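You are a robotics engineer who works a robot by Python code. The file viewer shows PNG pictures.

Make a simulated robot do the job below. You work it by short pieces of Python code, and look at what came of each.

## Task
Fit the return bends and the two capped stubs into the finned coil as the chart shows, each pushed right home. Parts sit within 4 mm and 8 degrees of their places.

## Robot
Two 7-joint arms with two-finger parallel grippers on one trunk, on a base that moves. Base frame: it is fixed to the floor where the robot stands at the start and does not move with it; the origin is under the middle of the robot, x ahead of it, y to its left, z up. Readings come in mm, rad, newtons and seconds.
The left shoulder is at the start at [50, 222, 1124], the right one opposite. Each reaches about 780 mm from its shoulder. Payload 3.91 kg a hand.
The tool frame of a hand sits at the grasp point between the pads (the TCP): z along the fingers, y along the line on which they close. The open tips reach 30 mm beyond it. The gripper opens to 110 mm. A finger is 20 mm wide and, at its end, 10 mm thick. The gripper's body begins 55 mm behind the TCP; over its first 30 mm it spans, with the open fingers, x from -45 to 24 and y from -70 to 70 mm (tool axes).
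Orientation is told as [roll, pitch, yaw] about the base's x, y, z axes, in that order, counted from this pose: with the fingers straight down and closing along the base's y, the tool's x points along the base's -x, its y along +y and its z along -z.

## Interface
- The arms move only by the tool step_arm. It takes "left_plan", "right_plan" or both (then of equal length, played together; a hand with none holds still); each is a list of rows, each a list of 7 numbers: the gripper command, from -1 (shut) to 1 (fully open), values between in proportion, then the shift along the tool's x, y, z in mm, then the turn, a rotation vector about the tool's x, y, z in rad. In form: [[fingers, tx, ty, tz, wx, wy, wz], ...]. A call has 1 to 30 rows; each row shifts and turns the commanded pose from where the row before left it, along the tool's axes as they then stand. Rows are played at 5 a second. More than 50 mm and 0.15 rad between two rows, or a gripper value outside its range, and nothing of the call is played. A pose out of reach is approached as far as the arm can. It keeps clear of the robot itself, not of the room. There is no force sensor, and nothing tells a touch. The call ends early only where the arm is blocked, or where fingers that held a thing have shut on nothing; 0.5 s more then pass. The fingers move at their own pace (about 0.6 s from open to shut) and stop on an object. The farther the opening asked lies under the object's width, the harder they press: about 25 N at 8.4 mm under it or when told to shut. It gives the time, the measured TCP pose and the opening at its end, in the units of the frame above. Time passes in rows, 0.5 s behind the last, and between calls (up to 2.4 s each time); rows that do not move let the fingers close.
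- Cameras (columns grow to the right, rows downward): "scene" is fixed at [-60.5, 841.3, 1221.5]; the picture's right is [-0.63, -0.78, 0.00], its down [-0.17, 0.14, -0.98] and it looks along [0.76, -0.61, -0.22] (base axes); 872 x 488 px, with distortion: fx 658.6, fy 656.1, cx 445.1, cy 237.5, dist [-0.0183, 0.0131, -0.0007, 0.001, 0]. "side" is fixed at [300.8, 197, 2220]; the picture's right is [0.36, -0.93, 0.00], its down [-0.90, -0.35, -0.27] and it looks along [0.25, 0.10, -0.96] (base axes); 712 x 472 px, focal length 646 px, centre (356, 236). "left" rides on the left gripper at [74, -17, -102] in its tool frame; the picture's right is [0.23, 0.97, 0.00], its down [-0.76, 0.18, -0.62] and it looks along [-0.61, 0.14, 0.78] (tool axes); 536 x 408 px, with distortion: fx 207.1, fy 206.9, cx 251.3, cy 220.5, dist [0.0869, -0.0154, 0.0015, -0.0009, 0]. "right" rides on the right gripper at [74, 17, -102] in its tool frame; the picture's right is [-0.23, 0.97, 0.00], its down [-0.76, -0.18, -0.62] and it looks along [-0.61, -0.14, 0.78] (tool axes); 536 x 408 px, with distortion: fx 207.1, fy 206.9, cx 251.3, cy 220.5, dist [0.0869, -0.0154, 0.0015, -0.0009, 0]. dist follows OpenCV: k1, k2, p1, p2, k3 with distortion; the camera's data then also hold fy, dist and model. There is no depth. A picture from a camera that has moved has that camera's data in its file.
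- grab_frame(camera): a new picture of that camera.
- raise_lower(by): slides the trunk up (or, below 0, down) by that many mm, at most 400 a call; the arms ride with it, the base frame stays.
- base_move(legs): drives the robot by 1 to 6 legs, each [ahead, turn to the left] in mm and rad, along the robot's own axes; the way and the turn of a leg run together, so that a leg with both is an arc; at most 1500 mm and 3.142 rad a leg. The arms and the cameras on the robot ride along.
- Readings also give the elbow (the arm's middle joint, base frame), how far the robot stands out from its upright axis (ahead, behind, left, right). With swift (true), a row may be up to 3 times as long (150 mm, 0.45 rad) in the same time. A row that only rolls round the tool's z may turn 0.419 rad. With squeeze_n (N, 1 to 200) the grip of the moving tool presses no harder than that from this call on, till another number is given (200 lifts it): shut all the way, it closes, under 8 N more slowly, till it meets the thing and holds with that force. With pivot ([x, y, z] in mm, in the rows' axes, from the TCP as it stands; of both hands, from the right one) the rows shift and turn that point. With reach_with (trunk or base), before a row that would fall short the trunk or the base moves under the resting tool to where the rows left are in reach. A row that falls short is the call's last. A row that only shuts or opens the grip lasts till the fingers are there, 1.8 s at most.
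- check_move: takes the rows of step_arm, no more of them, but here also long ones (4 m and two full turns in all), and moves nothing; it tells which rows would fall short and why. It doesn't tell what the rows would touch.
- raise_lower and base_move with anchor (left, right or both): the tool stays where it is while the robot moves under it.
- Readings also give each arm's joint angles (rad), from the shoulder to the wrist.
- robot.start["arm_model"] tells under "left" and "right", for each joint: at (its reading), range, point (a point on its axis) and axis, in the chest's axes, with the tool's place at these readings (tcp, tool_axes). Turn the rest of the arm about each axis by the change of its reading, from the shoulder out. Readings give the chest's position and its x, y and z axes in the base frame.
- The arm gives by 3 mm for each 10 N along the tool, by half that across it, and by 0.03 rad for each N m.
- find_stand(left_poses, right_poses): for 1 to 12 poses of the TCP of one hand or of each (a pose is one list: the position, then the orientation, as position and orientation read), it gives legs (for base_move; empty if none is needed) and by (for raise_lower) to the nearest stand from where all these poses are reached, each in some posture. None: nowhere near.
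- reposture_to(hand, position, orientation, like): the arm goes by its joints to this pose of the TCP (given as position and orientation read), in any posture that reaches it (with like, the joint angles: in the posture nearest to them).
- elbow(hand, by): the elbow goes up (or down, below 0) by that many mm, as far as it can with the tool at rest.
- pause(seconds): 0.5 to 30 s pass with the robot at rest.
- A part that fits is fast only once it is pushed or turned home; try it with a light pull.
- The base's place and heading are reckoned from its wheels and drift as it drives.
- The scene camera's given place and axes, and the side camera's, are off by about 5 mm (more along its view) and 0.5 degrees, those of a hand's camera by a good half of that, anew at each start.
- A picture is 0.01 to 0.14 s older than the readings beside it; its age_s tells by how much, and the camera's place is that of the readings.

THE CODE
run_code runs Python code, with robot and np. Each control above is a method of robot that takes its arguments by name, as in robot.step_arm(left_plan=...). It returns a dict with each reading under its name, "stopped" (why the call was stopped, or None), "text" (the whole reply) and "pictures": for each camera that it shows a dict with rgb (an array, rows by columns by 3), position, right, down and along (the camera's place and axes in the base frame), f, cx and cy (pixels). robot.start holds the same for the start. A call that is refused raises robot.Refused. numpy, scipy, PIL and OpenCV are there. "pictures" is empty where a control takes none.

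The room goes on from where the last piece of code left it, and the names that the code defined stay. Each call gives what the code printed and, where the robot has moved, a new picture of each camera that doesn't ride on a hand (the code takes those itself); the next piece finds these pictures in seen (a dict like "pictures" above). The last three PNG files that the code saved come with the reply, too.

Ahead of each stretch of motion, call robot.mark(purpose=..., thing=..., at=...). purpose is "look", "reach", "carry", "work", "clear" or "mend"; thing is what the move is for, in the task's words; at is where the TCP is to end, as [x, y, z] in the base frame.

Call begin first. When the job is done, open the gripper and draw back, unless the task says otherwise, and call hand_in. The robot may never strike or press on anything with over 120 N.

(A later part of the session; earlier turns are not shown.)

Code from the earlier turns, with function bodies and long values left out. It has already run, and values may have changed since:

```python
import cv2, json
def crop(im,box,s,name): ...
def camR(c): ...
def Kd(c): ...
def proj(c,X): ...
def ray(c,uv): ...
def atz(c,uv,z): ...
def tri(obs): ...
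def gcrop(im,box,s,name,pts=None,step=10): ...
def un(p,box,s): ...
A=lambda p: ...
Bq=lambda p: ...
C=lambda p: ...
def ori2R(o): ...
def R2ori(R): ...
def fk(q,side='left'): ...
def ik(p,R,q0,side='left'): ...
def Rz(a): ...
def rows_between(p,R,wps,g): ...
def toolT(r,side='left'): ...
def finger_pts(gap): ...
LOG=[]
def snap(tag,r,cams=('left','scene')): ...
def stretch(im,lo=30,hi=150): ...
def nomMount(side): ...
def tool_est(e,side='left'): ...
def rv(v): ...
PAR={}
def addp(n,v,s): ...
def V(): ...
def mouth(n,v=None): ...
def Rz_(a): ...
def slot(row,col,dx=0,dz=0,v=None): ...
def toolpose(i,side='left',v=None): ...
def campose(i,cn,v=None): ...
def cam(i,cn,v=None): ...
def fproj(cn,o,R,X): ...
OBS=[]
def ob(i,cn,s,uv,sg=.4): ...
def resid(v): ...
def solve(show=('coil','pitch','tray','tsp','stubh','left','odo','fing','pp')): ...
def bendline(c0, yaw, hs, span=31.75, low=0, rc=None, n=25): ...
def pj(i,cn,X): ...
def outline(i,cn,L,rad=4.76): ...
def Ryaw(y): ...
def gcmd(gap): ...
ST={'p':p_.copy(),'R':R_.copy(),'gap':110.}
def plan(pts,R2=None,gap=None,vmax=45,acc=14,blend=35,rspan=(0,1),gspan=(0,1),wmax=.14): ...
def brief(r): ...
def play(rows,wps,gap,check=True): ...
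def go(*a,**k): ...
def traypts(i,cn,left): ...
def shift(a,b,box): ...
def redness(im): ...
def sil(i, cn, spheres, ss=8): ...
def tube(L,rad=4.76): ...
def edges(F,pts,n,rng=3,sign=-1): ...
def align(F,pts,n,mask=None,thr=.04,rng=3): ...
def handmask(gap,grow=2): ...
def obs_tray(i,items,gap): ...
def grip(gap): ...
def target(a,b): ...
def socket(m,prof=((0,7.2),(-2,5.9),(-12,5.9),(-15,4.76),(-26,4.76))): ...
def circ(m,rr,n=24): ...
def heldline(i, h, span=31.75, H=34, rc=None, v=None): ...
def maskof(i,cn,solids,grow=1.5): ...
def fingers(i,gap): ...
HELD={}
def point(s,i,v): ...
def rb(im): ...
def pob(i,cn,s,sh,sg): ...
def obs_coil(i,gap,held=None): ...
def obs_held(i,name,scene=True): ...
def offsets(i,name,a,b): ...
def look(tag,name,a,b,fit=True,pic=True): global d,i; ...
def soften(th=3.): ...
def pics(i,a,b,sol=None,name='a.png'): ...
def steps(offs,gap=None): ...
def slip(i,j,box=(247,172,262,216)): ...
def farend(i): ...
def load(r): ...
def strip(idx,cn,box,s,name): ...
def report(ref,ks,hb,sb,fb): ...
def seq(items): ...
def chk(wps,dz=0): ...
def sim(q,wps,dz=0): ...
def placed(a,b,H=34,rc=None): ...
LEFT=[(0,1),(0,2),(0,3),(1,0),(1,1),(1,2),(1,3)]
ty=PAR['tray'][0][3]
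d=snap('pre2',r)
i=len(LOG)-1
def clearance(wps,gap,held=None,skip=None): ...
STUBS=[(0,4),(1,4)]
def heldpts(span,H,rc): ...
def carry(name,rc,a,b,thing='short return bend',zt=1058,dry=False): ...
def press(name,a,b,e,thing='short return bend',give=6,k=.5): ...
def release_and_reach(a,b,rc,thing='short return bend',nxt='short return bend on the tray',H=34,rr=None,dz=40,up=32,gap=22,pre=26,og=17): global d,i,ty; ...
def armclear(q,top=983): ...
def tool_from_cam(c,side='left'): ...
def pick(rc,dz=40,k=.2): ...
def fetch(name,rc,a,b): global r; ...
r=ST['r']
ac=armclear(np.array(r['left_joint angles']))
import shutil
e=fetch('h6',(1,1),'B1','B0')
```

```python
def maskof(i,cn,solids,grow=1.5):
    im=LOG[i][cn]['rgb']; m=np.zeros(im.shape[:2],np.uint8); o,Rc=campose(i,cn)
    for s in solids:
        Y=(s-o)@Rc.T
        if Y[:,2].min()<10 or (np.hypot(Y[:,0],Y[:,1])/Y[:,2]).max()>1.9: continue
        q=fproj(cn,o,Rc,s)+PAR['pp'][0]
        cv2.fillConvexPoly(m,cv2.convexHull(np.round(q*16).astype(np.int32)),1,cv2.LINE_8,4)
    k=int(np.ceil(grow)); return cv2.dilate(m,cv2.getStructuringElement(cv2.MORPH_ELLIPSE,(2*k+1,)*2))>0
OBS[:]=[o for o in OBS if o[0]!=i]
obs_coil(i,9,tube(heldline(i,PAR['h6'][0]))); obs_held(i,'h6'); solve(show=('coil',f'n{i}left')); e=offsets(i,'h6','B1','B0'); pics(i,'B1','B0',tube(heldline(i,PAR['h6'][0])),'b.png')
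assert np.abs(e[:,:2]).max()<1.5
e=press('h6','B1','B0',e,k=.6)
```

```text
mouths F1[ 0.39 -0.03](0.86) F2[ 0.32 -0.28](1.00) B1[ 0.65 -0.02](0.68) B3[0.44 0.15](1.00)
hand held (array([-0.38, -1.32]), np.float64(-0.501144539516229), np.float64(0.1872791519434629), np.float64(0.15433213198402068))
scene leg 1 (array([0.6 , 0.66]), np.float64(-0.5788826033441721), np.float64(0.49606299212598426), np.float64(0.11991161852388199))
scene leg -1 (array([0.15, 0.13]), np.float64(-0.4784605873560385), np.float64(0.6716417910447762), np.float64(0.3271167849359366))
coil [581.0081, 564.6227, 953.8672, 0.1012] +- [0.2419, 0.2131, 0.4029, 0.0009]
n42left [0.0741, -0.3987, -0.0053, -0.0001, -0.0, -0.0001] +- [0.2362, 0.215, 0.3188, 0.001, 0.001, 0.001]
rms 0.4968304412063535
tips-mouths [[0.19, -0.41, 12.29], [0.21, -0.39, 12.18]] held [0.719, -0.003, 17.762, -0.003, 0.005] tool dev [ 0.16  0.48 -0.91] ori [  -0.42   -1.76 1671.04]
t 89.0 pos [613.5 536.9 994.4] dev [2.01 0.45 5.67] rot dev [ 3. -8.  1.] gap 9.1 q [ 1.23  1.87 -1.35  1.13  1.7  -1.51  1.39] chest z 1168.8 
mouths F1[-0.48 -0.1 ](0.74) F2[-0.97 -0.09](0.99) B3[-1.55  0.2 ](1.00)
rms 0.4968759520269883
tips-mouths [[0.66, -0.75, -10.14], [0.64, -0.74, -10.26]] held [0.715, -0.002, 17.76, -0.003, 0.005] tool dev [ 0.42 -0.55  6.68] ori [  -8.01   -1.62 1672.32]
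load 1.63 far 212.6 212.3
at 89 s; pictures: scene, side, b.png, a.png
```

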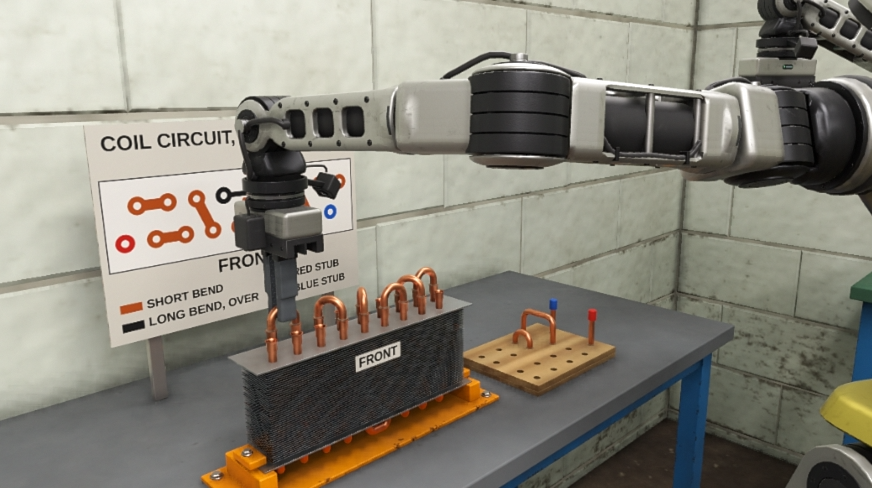

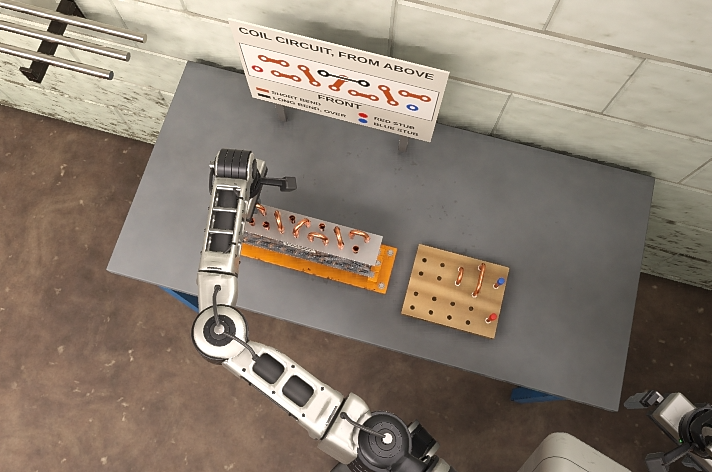

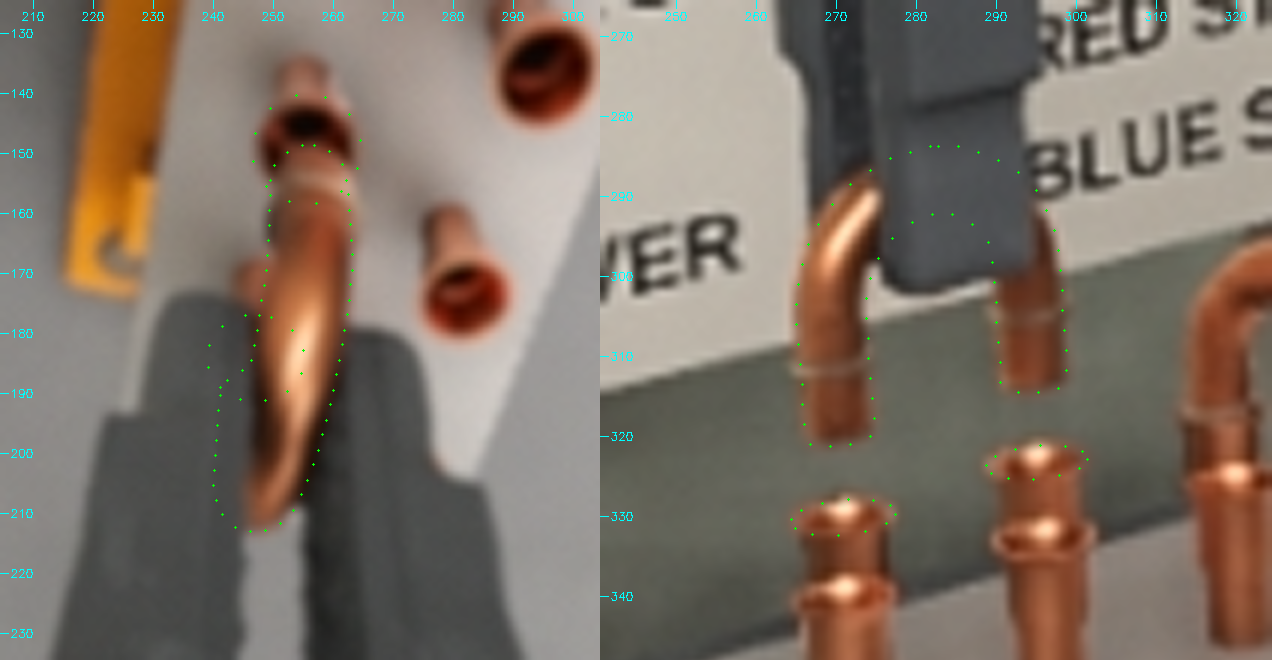

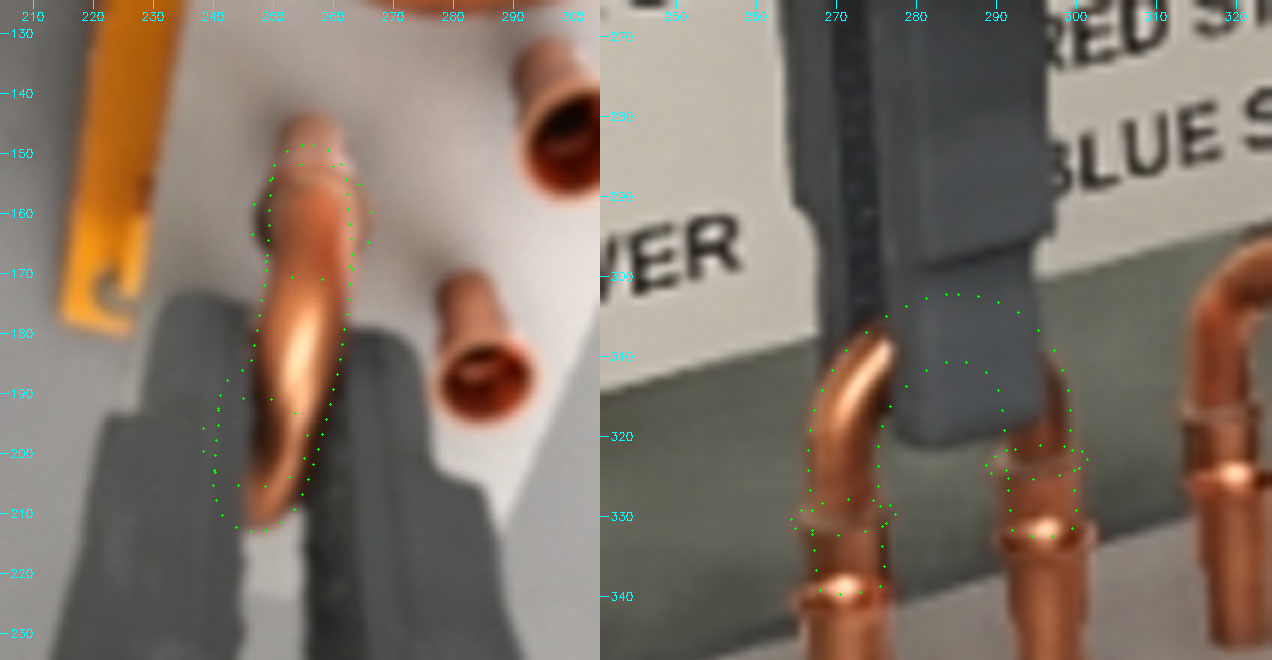

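```python
release_and_reach('B1','B0',(1,2)); r=ST['r']; ac=armclear(np.array(r['left_joint angles'])); print(r['left_elbow'],ac)
shutil.copy('a.png','b.png')
assert ac>100 and np.abs(toolpose(i)[0]-ST['p']).max()<3
e=fetch('h7',(1,2),'F2','F1')
```

```text
t 89.8 pos [611.9 535.7 992.1] dev [ 0.41 -0.75 -0.63] rot dev [-3. -1.  1.] gap 16.8 q [ 1.23  1.87 -1.36  1.13  1.71 -1.51  1.39] chest z 1169.4 
clear [3, 3, 18, 27, 27, 27, 27, 27, 27, 36, 64, 98, 122, 125, 87, 49, 24, 17, 11]
t 94.0 pos [667.   86.2 864.6] dev [-1.35 -0.05 -0.11] rot dev [-1.  1.  3.] gap 21.7 q [ 1.02  1.09 -1.23  1.7   1.31 -1.45  1.13] chest z 1169.2 
(1, 2) [0.22 0.67] [-0.13  0.97  0.3 ]
(1, 3) [-0.34  0.65] [-0.4  1.   0.3]
tray [580.2596, 161.9224, 798.7646, 0.1017] +- [0.2435, 0.1977, 0.4924, 0.0012]
rms 0.4984472974211927
dev [-1.75 -0.77 -0.08] [ -2.     0.73 103.93]
[506.6, 319.8, 1095.8] 127
t 95.4 pos [670.   85.5 839. ] dev [ 1.26 -0.92  0.24] rot dev [-2. -0. -4.] gap 8.7 q [ 1.01  1.07 -1.29  1.65  1.29 -1.38  1.12] chest z 1169.2 
231.0 [504.9, 313.8, 1091.8]
clear [16, 17, 23, 39, 68, 106, 144, 118, 85, 48, 24, 23, 23, 23, 24, 24, 19, 17, 12]
t 99.6 pos [ 585.   517.6 1017. ] dev [-0.89  0.3  -1.86] rot dev [ 2. -2. -1.] gap 8.7 q [ 1.28  1.99 -1.33  1.33  1.69 -1.57  1.48] chest z 1168.8 
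elbow [306.7, 443.2, 1202.7]
mouths F2[ 0.01 -0.57](0.66) B3[-0.46  0.26](1.00)
hand held (array([ 0.26, -0.91]), np.float64(-0.4718299119647107), np.float64(0.176056338028169), np.float64(0.21742681369745864))
scene leg 1 None
scene leg -1 None
coil [581.122, 564.6773, 953.8795, 0.1009] +- [0.2141, 0.1955, 0.3973, 0.0009]
n46left [-0.1309, -0.0869, 0.0941, -0.0, 0.0001, -0.0002] +- [0.2336, 0.2131, 0.391, 0.001, 0.001, 0.001]
rms 0.5000780900366698
tips-mouths [[-0.65, -0.03, 12.23], [-0.58, -0.02, 12.21]] held [0.331, 0.013, 17.602, -0.002, 0.002] tool dev [-0.65  0.3  -1.16] ori [  -2.21   -1.38 1669.57]
at 100 s; pictures: scene, side, b.png, a.png
```

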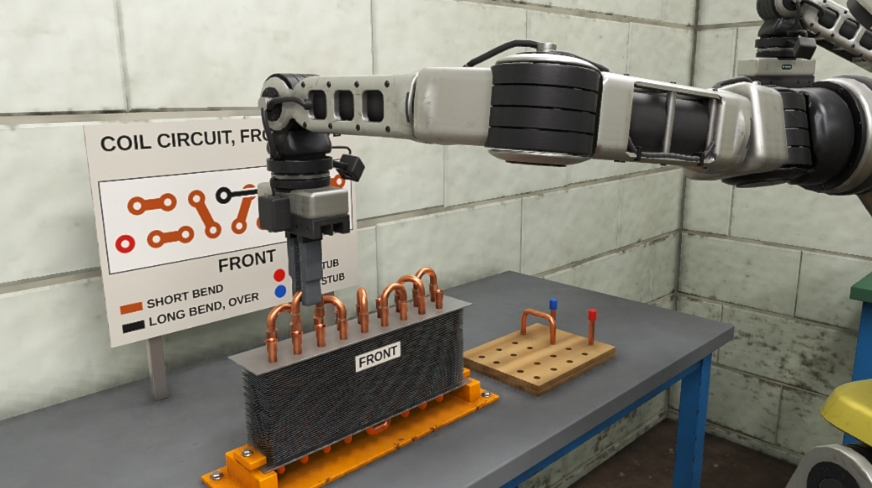

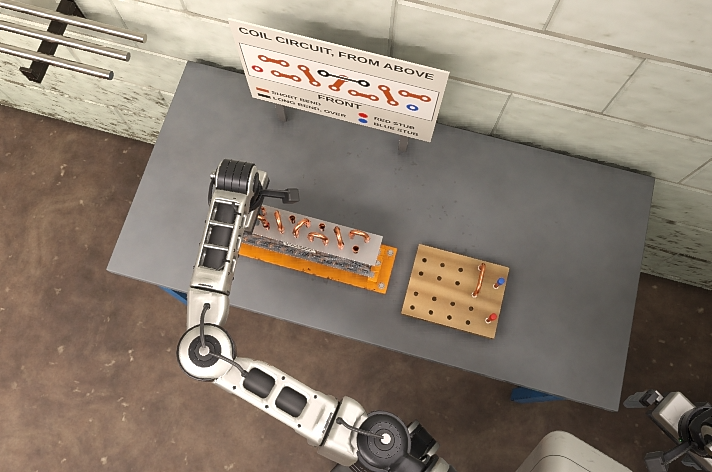

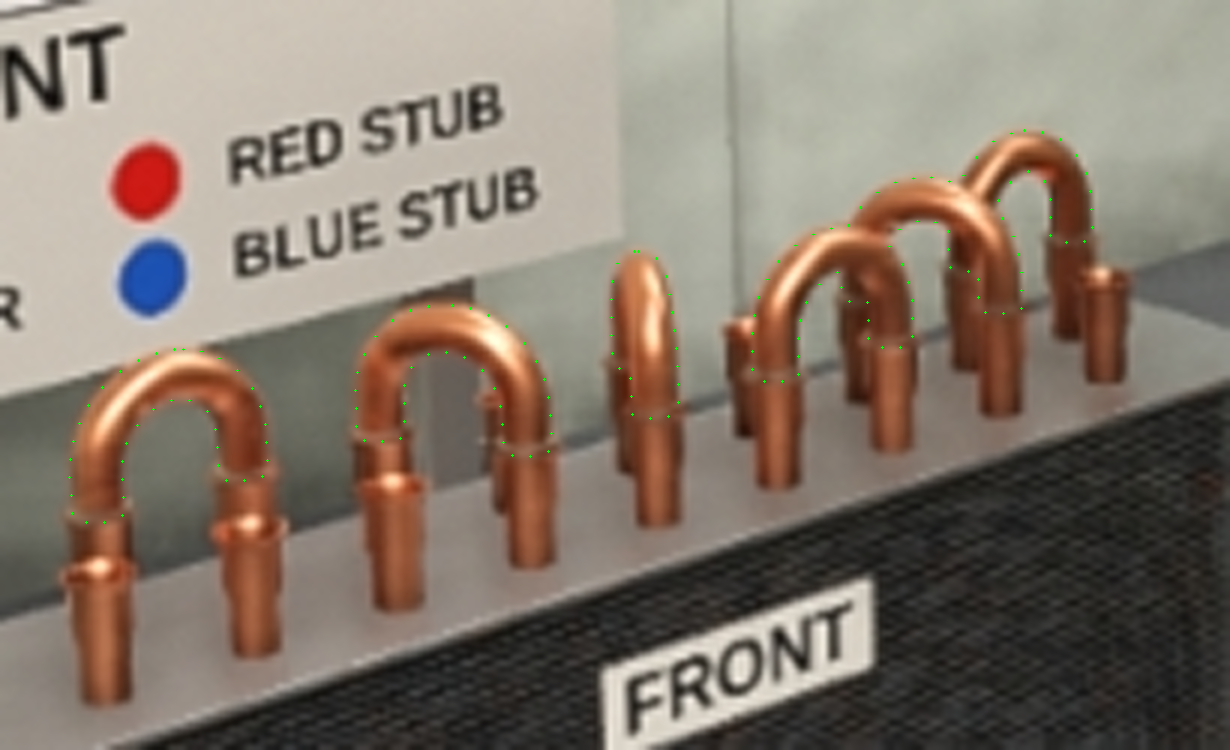

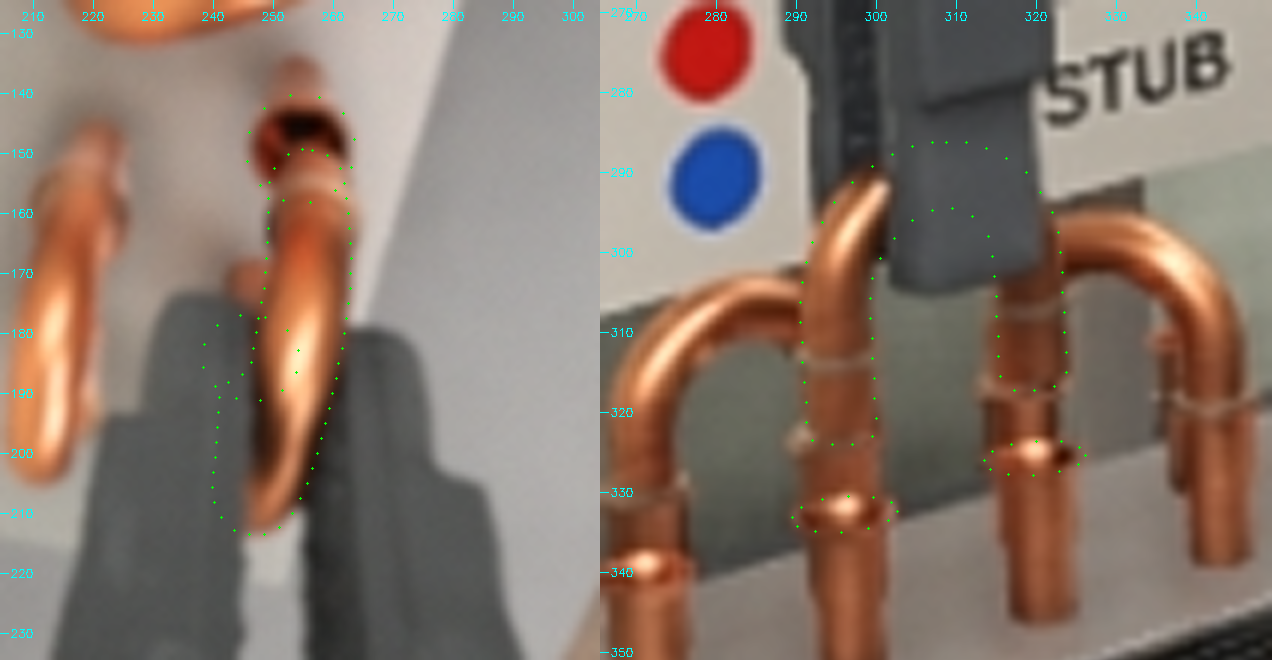

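```python
e=press('h7','F2','F1',e,k=.8)
```

```text
t 101.2 pos [586.5 516.5 994.5] dev [ 0.51 -1.07  5.92] rot dev [  3. -10.   0.] gap 8.7 q [ 1.28  1.98 -1.41  1.34  1.71 -1.49  1.48] chest z 1170.0 
mouths B3[0.42 0.54](1.00)
rms 0.49928709728647097
tips-mouths [[0.57, -0.2, -10.8], [0.59, -0.19, -10.8]] held [0.335, 0.013, 17.603, -0.002, 0.002] tool dev [-0.04 -0.2   6.1 ] ori [ -11.07   -1.99 1670.91]
load 1.49 far 212.9 212.9
at 101 s; pictures: scene, side, a.png
```

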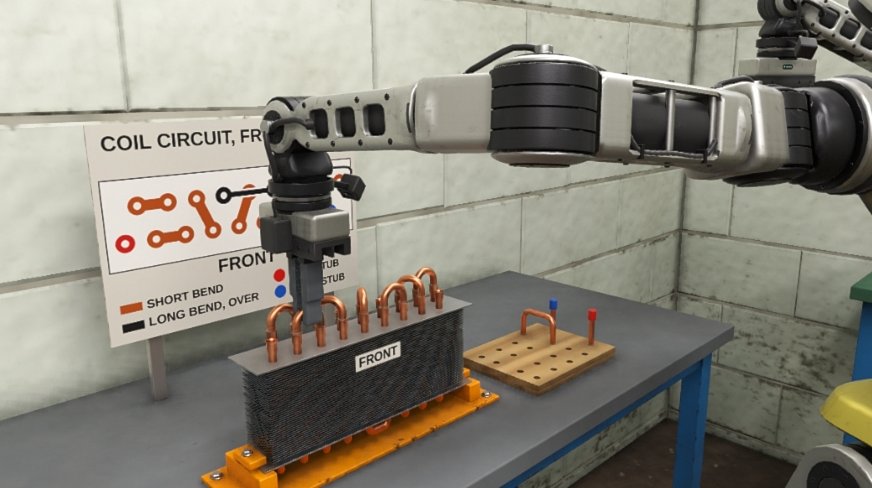

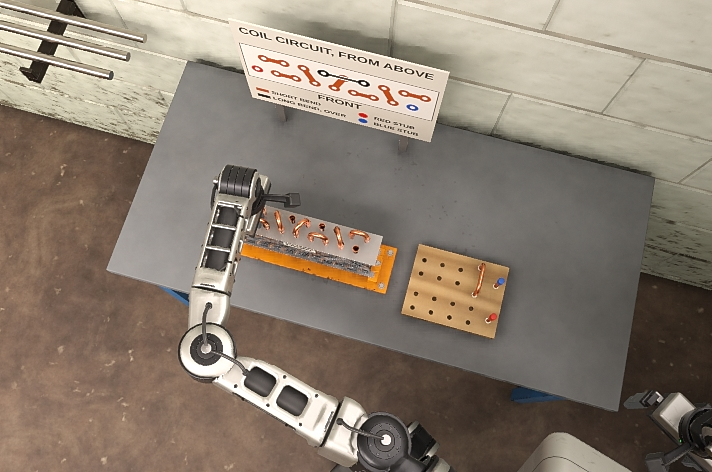

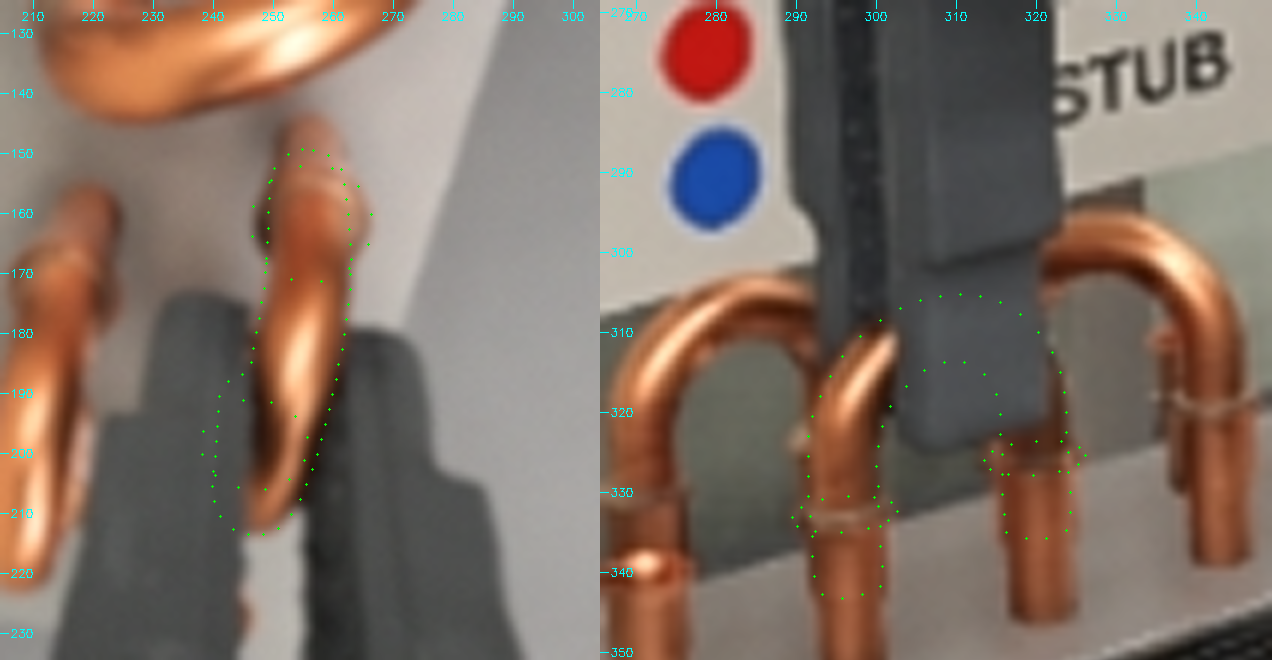

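```python
release_and_reach('F2','F1',(1,3),nxt='long return bend on the tray',dz=65.5,pre=24); r=ST['r']; ac=armclear(np.array(r['left_joint angles'])); print(r['left_elbow'],ac)
gcrop(d['left']['rgb'],(130,90,330,260),5,'b.png',sil(i,'left',tube(bendline(slot(1,3),ty,44,63.5,rc=14)))[0][::4])
```

```text
t 102.7 pos [585.9 518.8 992.5] dev [-0.09  1.23 -0.08] rot dev [1. 3. 1.] gap 16.9 q [ 1.28  1.98 -1.41  1.33  1.71 -1.5   1.48] chest z 1168.3 
clear [3, 3, 17, 27, 27, 27, 27, 27, 30, 47, 78, 111, 140, 136, 98, 59, 30, 17, 12]
t 107.0 pos [671.4  45.4 887.8] dev [-1.27  1.03 -0.5 ] rot dev [2. 0. 0.] gap 21.7 q [ 1.12  0.99 -1.26  1.67  1.32 -1.53  1.2 ] chest z 1168.1 
(1, 3) [0.12 0.15] [-0.31  0.88  0.21]
tray [580.2559, 161.9267, 798.8132, 0.1018] +- [0.2364, 0.1955, 0.4847, 0.0011]
rms 0.4984460712628629
dev [-1.37  0.89 -0.06] [  2.45  -0.63 101.66]
[521.1, 291.6, 1095.1] 138
at 107 s; pictures: scene, side, a.png, b.png
```

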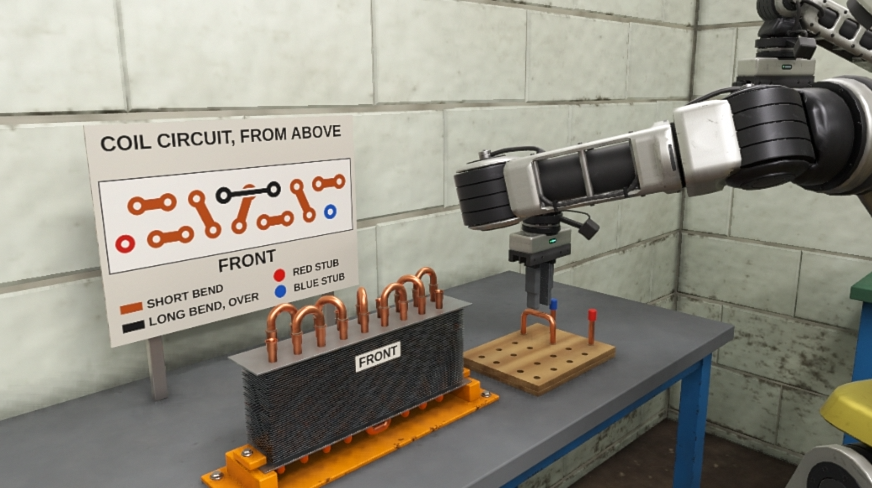

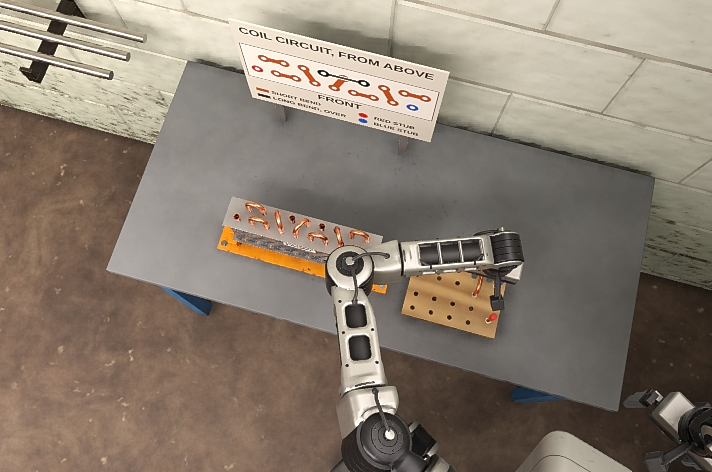

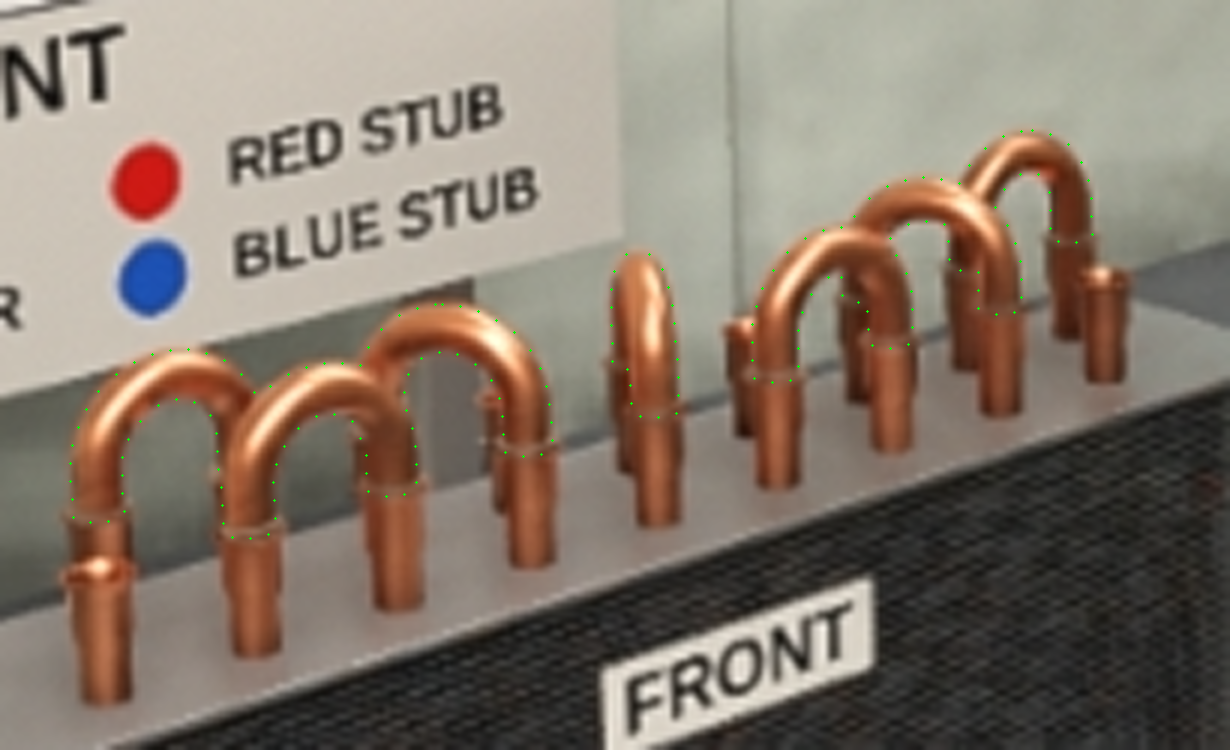

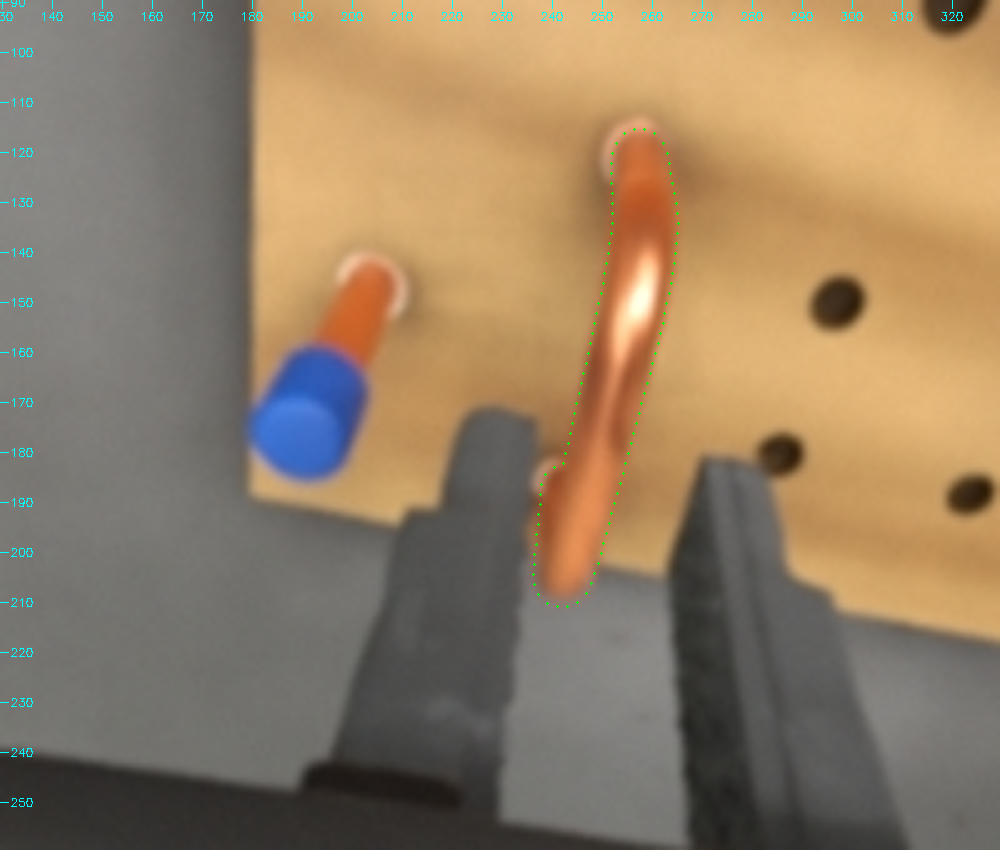

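```python
r=pick((1,3),dz=65.5,k=.1); assert 7<r['left_finger_gap']<11; LEFT.remove((1,3))
HELD['hL']=(63.5,56,15.9); addp('hL',[0,0,21,0,0],[.7,.15,1.,.012,.01])
T,yw=target('B5','B3'); p0=ST['p']; zt=1088
pl=plan([[p0[0],p0[1],zt],[T[0],T[1],zt],[T[0],T[1],T[2]+21+56+13]],Ryaw(yw),blend=[100,22],rspan=(.15,.82))
cl=clearance(pl[1],9.5,heldpts(63.5,56,15.9)+[0,0,3]); print(cl); assert min(cl)>=9
robot.mark(purpose='carry',thing='long return bend',at=(T+[0,0,21+56-10.4]).round(1).tolist())
r=play(*pl)
e=look('hovL','hL','B5','B3',pic=False)
sol=tube(heldline(i,PAR['hL'][0],*HELD['hL']))
gcrop(d['left']['rgb'],(205,100,305,240),7,'a.png',np.concatenate([sil(i,'left',sol)[0][::5]]+[pj(i,'left',circ(mouth(n),7.2,12)) for n in('B5','B3')]))
gcrop(d['scene']['rgb'],(310,235,410,330),10,'b.png',np.concatenate([sil(i,'scene',sol)[0][::5]]+[pj(i,'scene',circ(mouth(n),7.2,12)) for n in('B5','B3')]))
```

```text
t 108.4 pos [672.1  45.9 864.1] dev [-0.71  1.6  -0.21] rot dev [3. 0. 2.] gap 8.5 q [ 1.1   0.98 -1.3   1.64  1.3  -1.47  1.19] chest z 1167.9 
[15, 20, 26, 41, 53, 81, 113, 143, 142, 113, 85, 54, 33, 29, 29, 28, 29, 22, 18, 13]
t 112.8 pos [ 623.2  427.8 1043.5] dev [ 0.37  2.44 -0.38] rot dev [-2. -0. -5.] gap 8.5 q [ 1.44  1.87 -1.28  1.52  1.6  -1.74  1.78] chest z 1170.9 
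mouths
hand held (array([-0.68,  2.22]), np.float64(-0.5947377069338678), np.float64(0.1888412017167382), np.float64(0.10926131064896172))
scene leg 1 (array([-0.53,  0.58]), np.float64(-0.10962591141252617), np.float64(0.6906077348066298), np.float64(0.09463614020774663))
scene leg -1 (array([-0.44,  1.12]), np.float64(-0.20710371583910436), np.float64(0.5833333333333334), np.float64(0.13819410644813518))
coil [581.0829, 564.6842, 953.9581, 0.1009] +- [0.2032, 0.1872, 0.3798, 0.0008]
n50left [-0.0871, -0.0773, -0.1362, -0.0001, 0.0, 0.0] +- [0.3813, 0.3488, 0.3887, 0.001, 0.001, 0.001]
rms 0.5001104285964532
tips-mouths [[-0.37, 2.01, 12.43], [-0.04, 2.06, 12.26]] held [-0.907, -0.023, 21.471, 0.002, 0.001] tool dev [-0.22  1.3  -0.1 ] ori [   1.      1.78 1666.51]
at 113 s; pictures: scene, side, a.png, b.png
```

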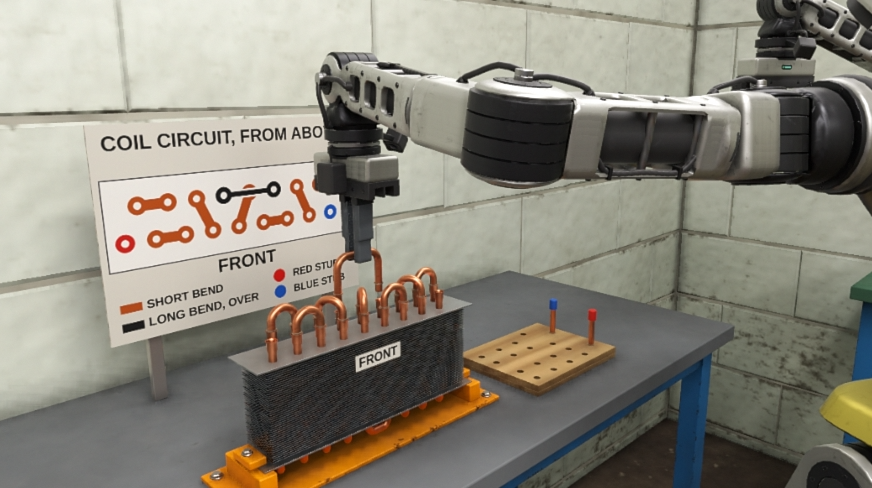

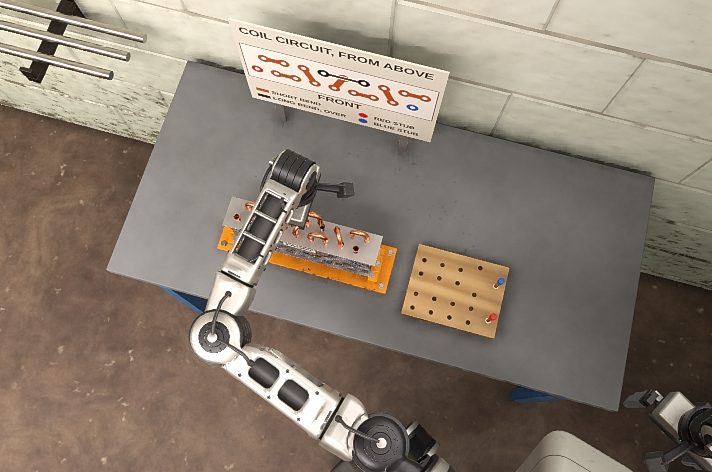

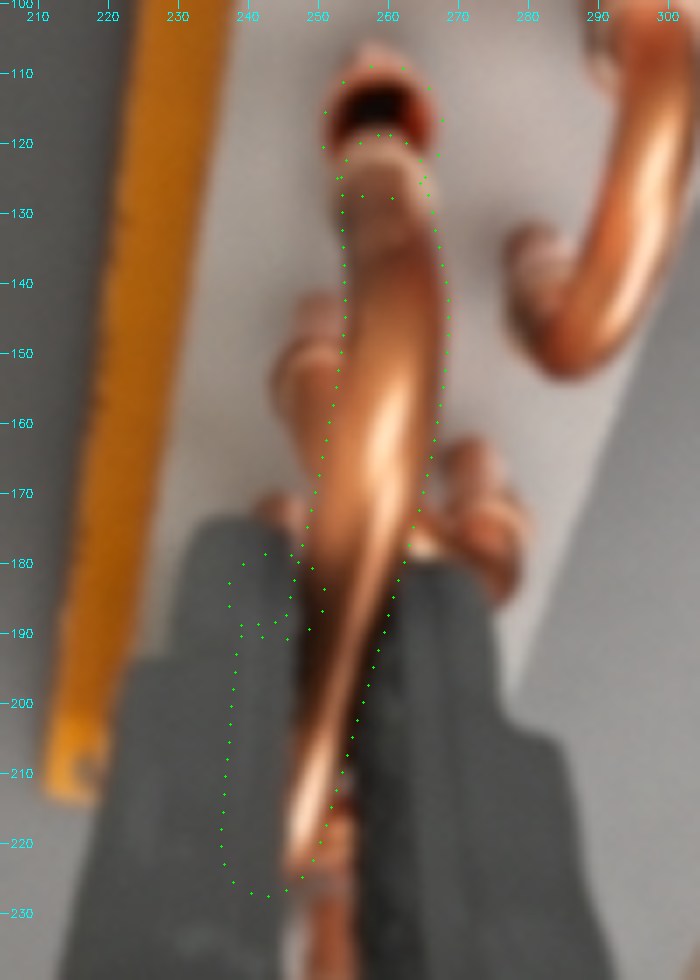

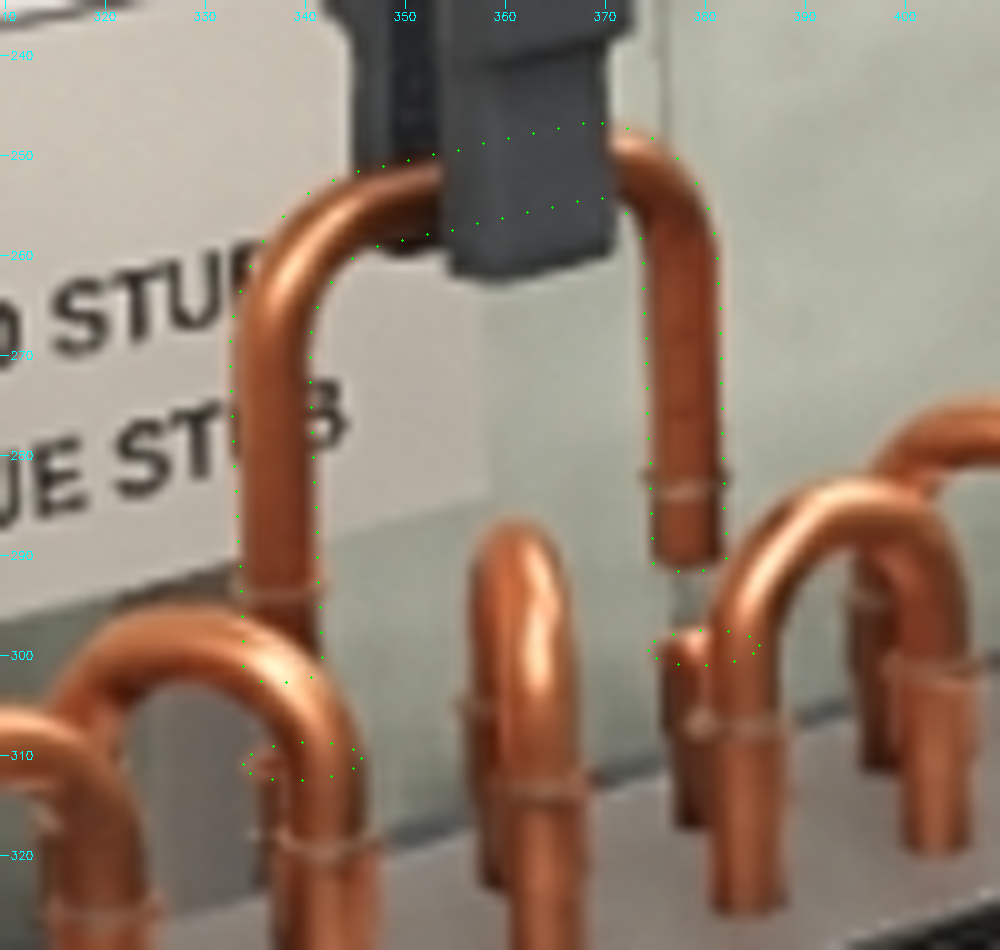

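```python
e=press('hL','B5','B3',e,thing='long return bend',k=.65,give=5.5)
sol=tube(heldline(i,PAR['hL'][0],*HELD['hL']))
gcrop(d['left']['rgb'],(205,100,305,240),7,'a.png',np.concatenate([sil(i,'left',sol)[0][::5]]+[pj(i,'left',circ(mouth(n),7.2,12)) for n in('B5','B3')]))
gcrop(d['scene']['rgb'],(310,245,410,335),10,'b.png',np.concatenate([sil(i,'scene',sol)[0][::5]]+[pj(i,'scene',circ(mouth(n),7.2,12)) for n in('B5','B3')]))
def stub(base,top=60,cap=16,rc=6.5,low=0,R=np.eye(3)):
    return [(s@R.T)+base for s in socket(np.zeros(3),((top,rc),(top-cap,rc),(top-cap-.1,4.76),(low,4.76)))]
gcrop(d['scene']['rgb'],(535,290,610,355),12,'c.png',np.concatenate([sil(i,'scene',stub(slot(*rc)))[0][::3] for rc in STUBS])); print(PAR['stubh'][0],PAR['redtop'][0],PAR['bluetop'][0])
```

```text
t 114.3 pos [ 622.7  424.8 1020.9] dev [-0.19  0.63  5.87] rot dev [-1. -5. -3.] gap 8.5 q [ 1.41  1.88 -1.34  1.54  1.62 -1.65  1.79] chest z 1169.9 
mouths
rms 0.5001104911883288
tips-mouths [[-0.7, -0.03, -9.87], [-0.48, 0.01, -10.06]] held [-0.907, -0.023, 21.471, 0.002, 0.001] tool dev [-1.15  0.43  6.43] ori [  -5.33    2.22 1668.17]
load 1.28 far 223.8 238.9
[59.82] [-0.19  0.44] [-0.79  0.5 ]
at 114 s; pictures: scene, side, a.png, b.png, c.png
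```

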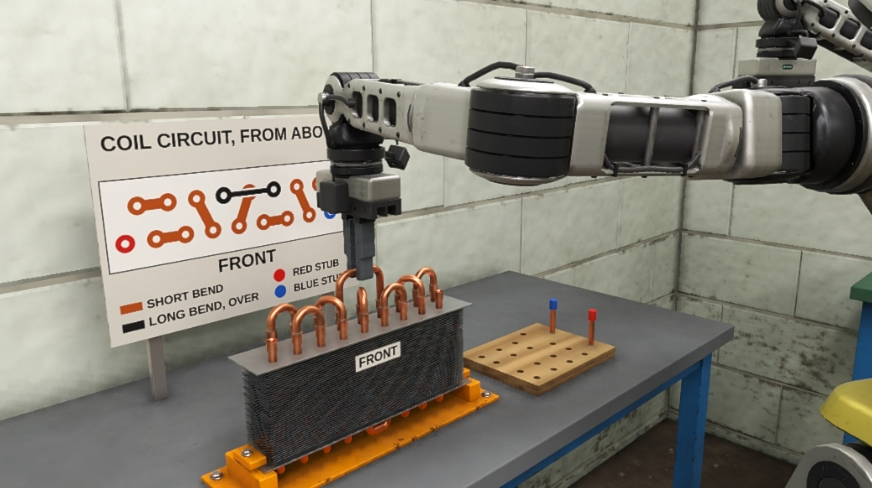

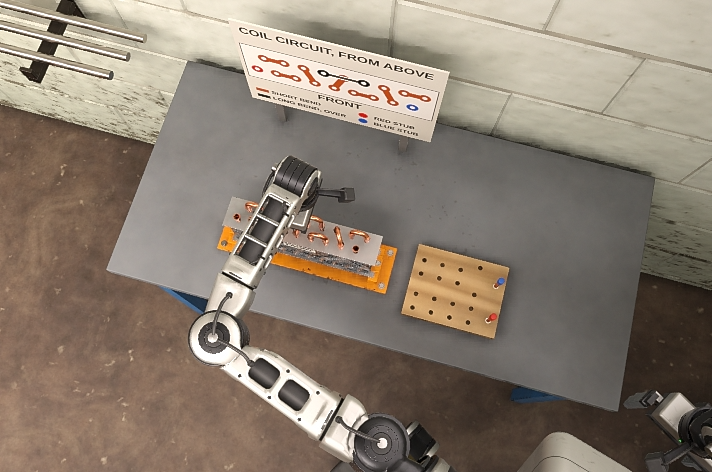

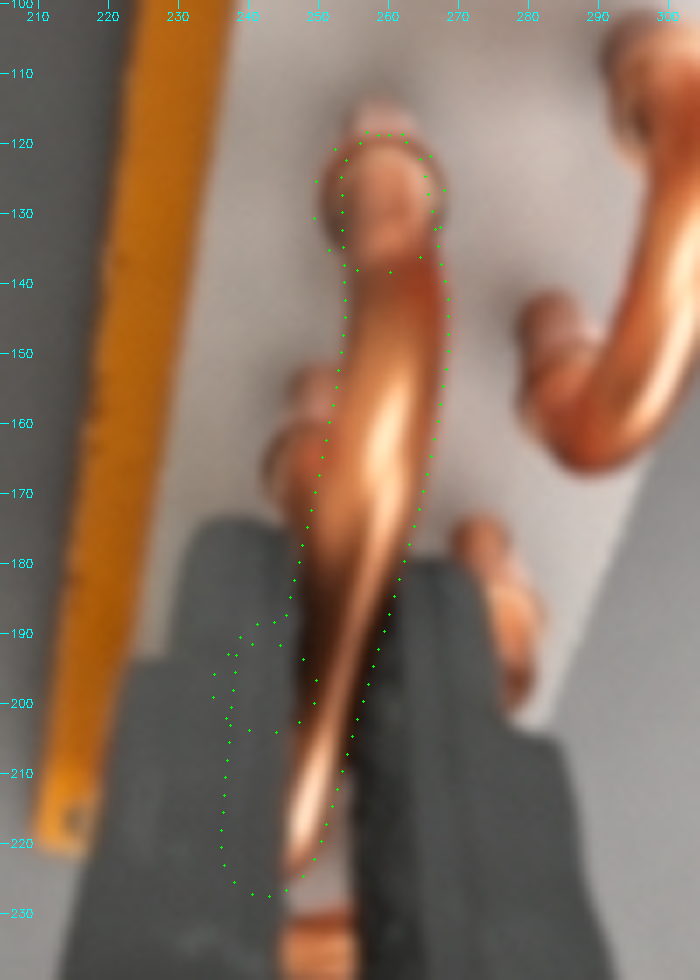

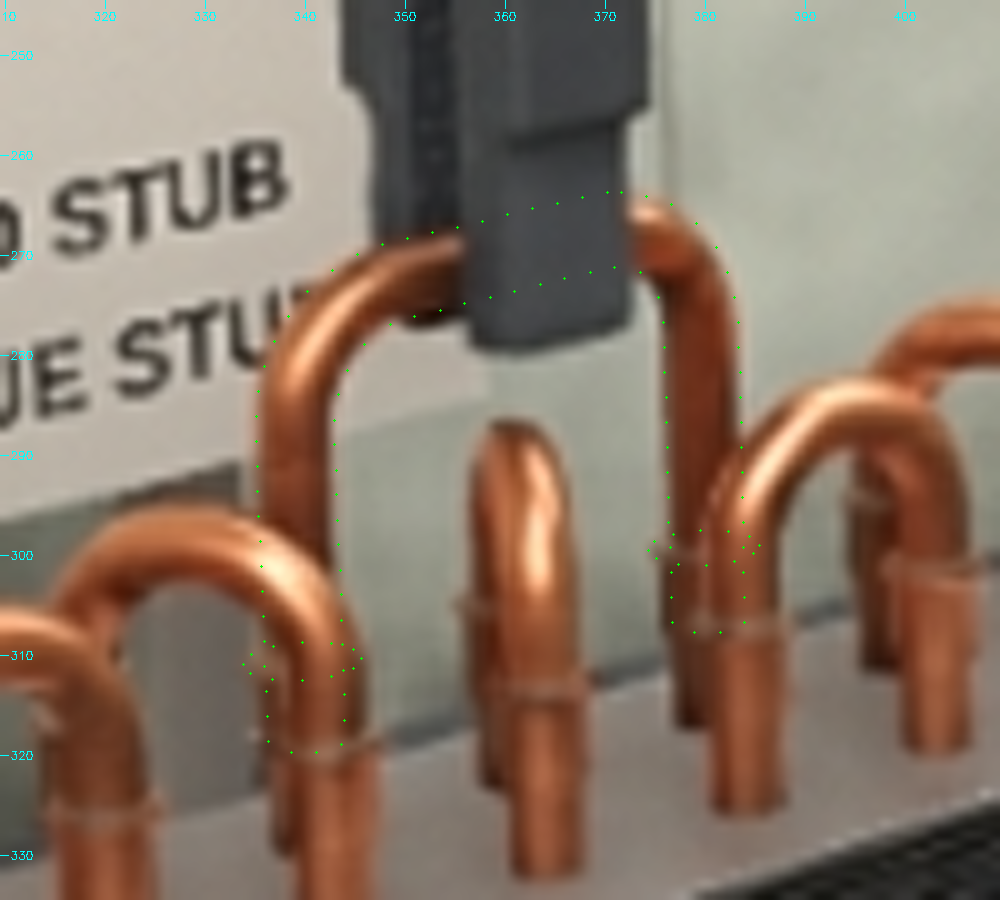

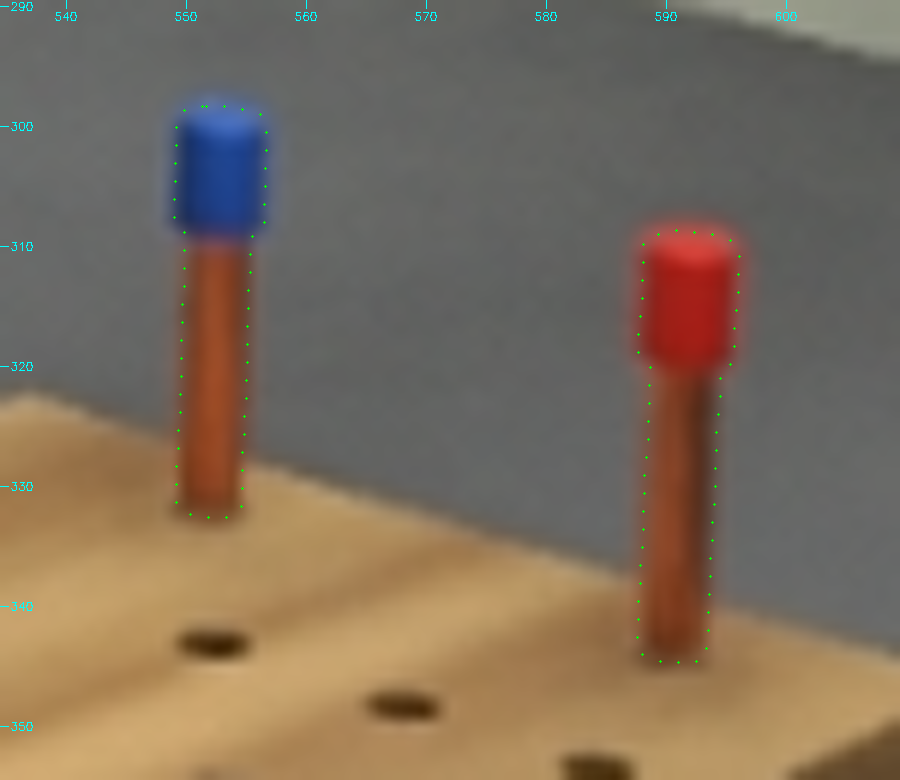

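```python
release_and_reach('B5','B3',(0,4),thing='long return bend',nxt='red capped stub',H=56,rr=15.9,dz=71,up=26,gap=26,pre=30); r=ST['r']; ac=armclear(np.array(r['left_joint angles'])); print(r['left_elbow'],ac)
def obs_holes(i,gap):
    im=LOG[i]['left']['rgb']; F=-im[...,0].astype(float)/400; mk=handmask(gap)|maskof(i,'left',[s for rc in STUBS for s in stub(slot(*rc))],3)
    hs=[(r_,c_,s) for r_ in(0,1) for c_ in range(4) for s in((-1,1) if (r_,c_)==(1,3) else(-.5,.5))]+[(r_,4,0) for r_ in(0,1) if (r_,4) not in STUBS]
    for h_ in hs:
        o,Rc=campose(i,'left'); Y=Rc@(slot(*h_)-o)
        if np.hypot(Y[0],Y[1])/Y[2]>1.0: continue
        a=align(F,*sil(i,'left',[circ(slot(*h_),5.3,40)]),mk,thr=.04)
        if a and a[2]>.9: print(h_,a[0],round(a[1],2)); pob(i,'left',('h',*h_),a[0],.5)
obs_holes(i,26); solve(show=('tray',f'n{i}left')); print('dev',toolpose(i)[0]-ST['p'])
gcrop(d['left']['rgb'],(190,100,320,240),6,'b.png',np.concatenate([sil(i,'left',stub(slot(*rc)))[0][::3] for rc in STUBS]))
```

```text
t 115.2 pos [ 622.8  425.  1018. ] dev [-0.09  0.83 -1.03] rot dev [ 5.  0. -4.] gap 17.3 q [ 1.41  1.88 -1.34  1.55  1.61 -1.65  1.79] chest z 1169.5 
clear [3, 5, 19, 29, 47, 47, 56, 77, 101, 125, 149, 176, 160, 136, 105, 69, 37, 17, 11]
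t 119.7 pos [597.2  -5.2 899.7] dev [-0.14  0.43 -0.19] rot dev [-3. -2.  0.] gap 26.2 q [ 1.22  0.94 -1.41  1.93  1.34 -1.52  1.52] chest z 1168.2 
tray [580.2353, 161.9319, 798.8852, 0.1017] +- [0.2361, 0.1948, 0.472, 0.0011]
rms 0.5001102939078119
dev [-0.49  0.42  0.07] [ -3.22  -0.82 101.44]
[534.2, 277.5, 1109.4] 147
(0, 0, -0.5) [-1.73 -0.01] -0.54
(0, 0, 0.5) [-1.52 -0.13] -0.61
(0, 1, -0.5) [-1.34 -0.05] -0.64
(0, 1, 0.5) [-1.24 -0.16] -0.63
(0, 2, -0.5) [-1.02  0.01] -0.58
(0, 2, 0.5) [-1.01 -0.23] -0.6
(0, 3, -0.5) [-0.72 -0.06] -0.54
(1, 0, -0.5) [-1.33 -0.46] -0.61
(1, 0, 0.5) [-1.12 -0.53] -0.54
(1, 1, -0.5) [-1.02 -0.47] -0.65
(1, 1, 0.5) [-0.93 -0.57] -0.56
tray [580.4097, 161.902, 798.6249, 0.1017] +- [0.2228, 0.1936, 0.4583, 0.0011]
n52left [-0.2535, 0.4678, 0.453, 0.0007, 0.0, 0.0004] +- [0.2631, 0.3202, 0.392, 0.001, 0.001, 0.001]
rms 0.4949475139144566
dev [-0.75  0.89  0.52]
at 120 s; pictures: scene, side, a.png, b.png
```

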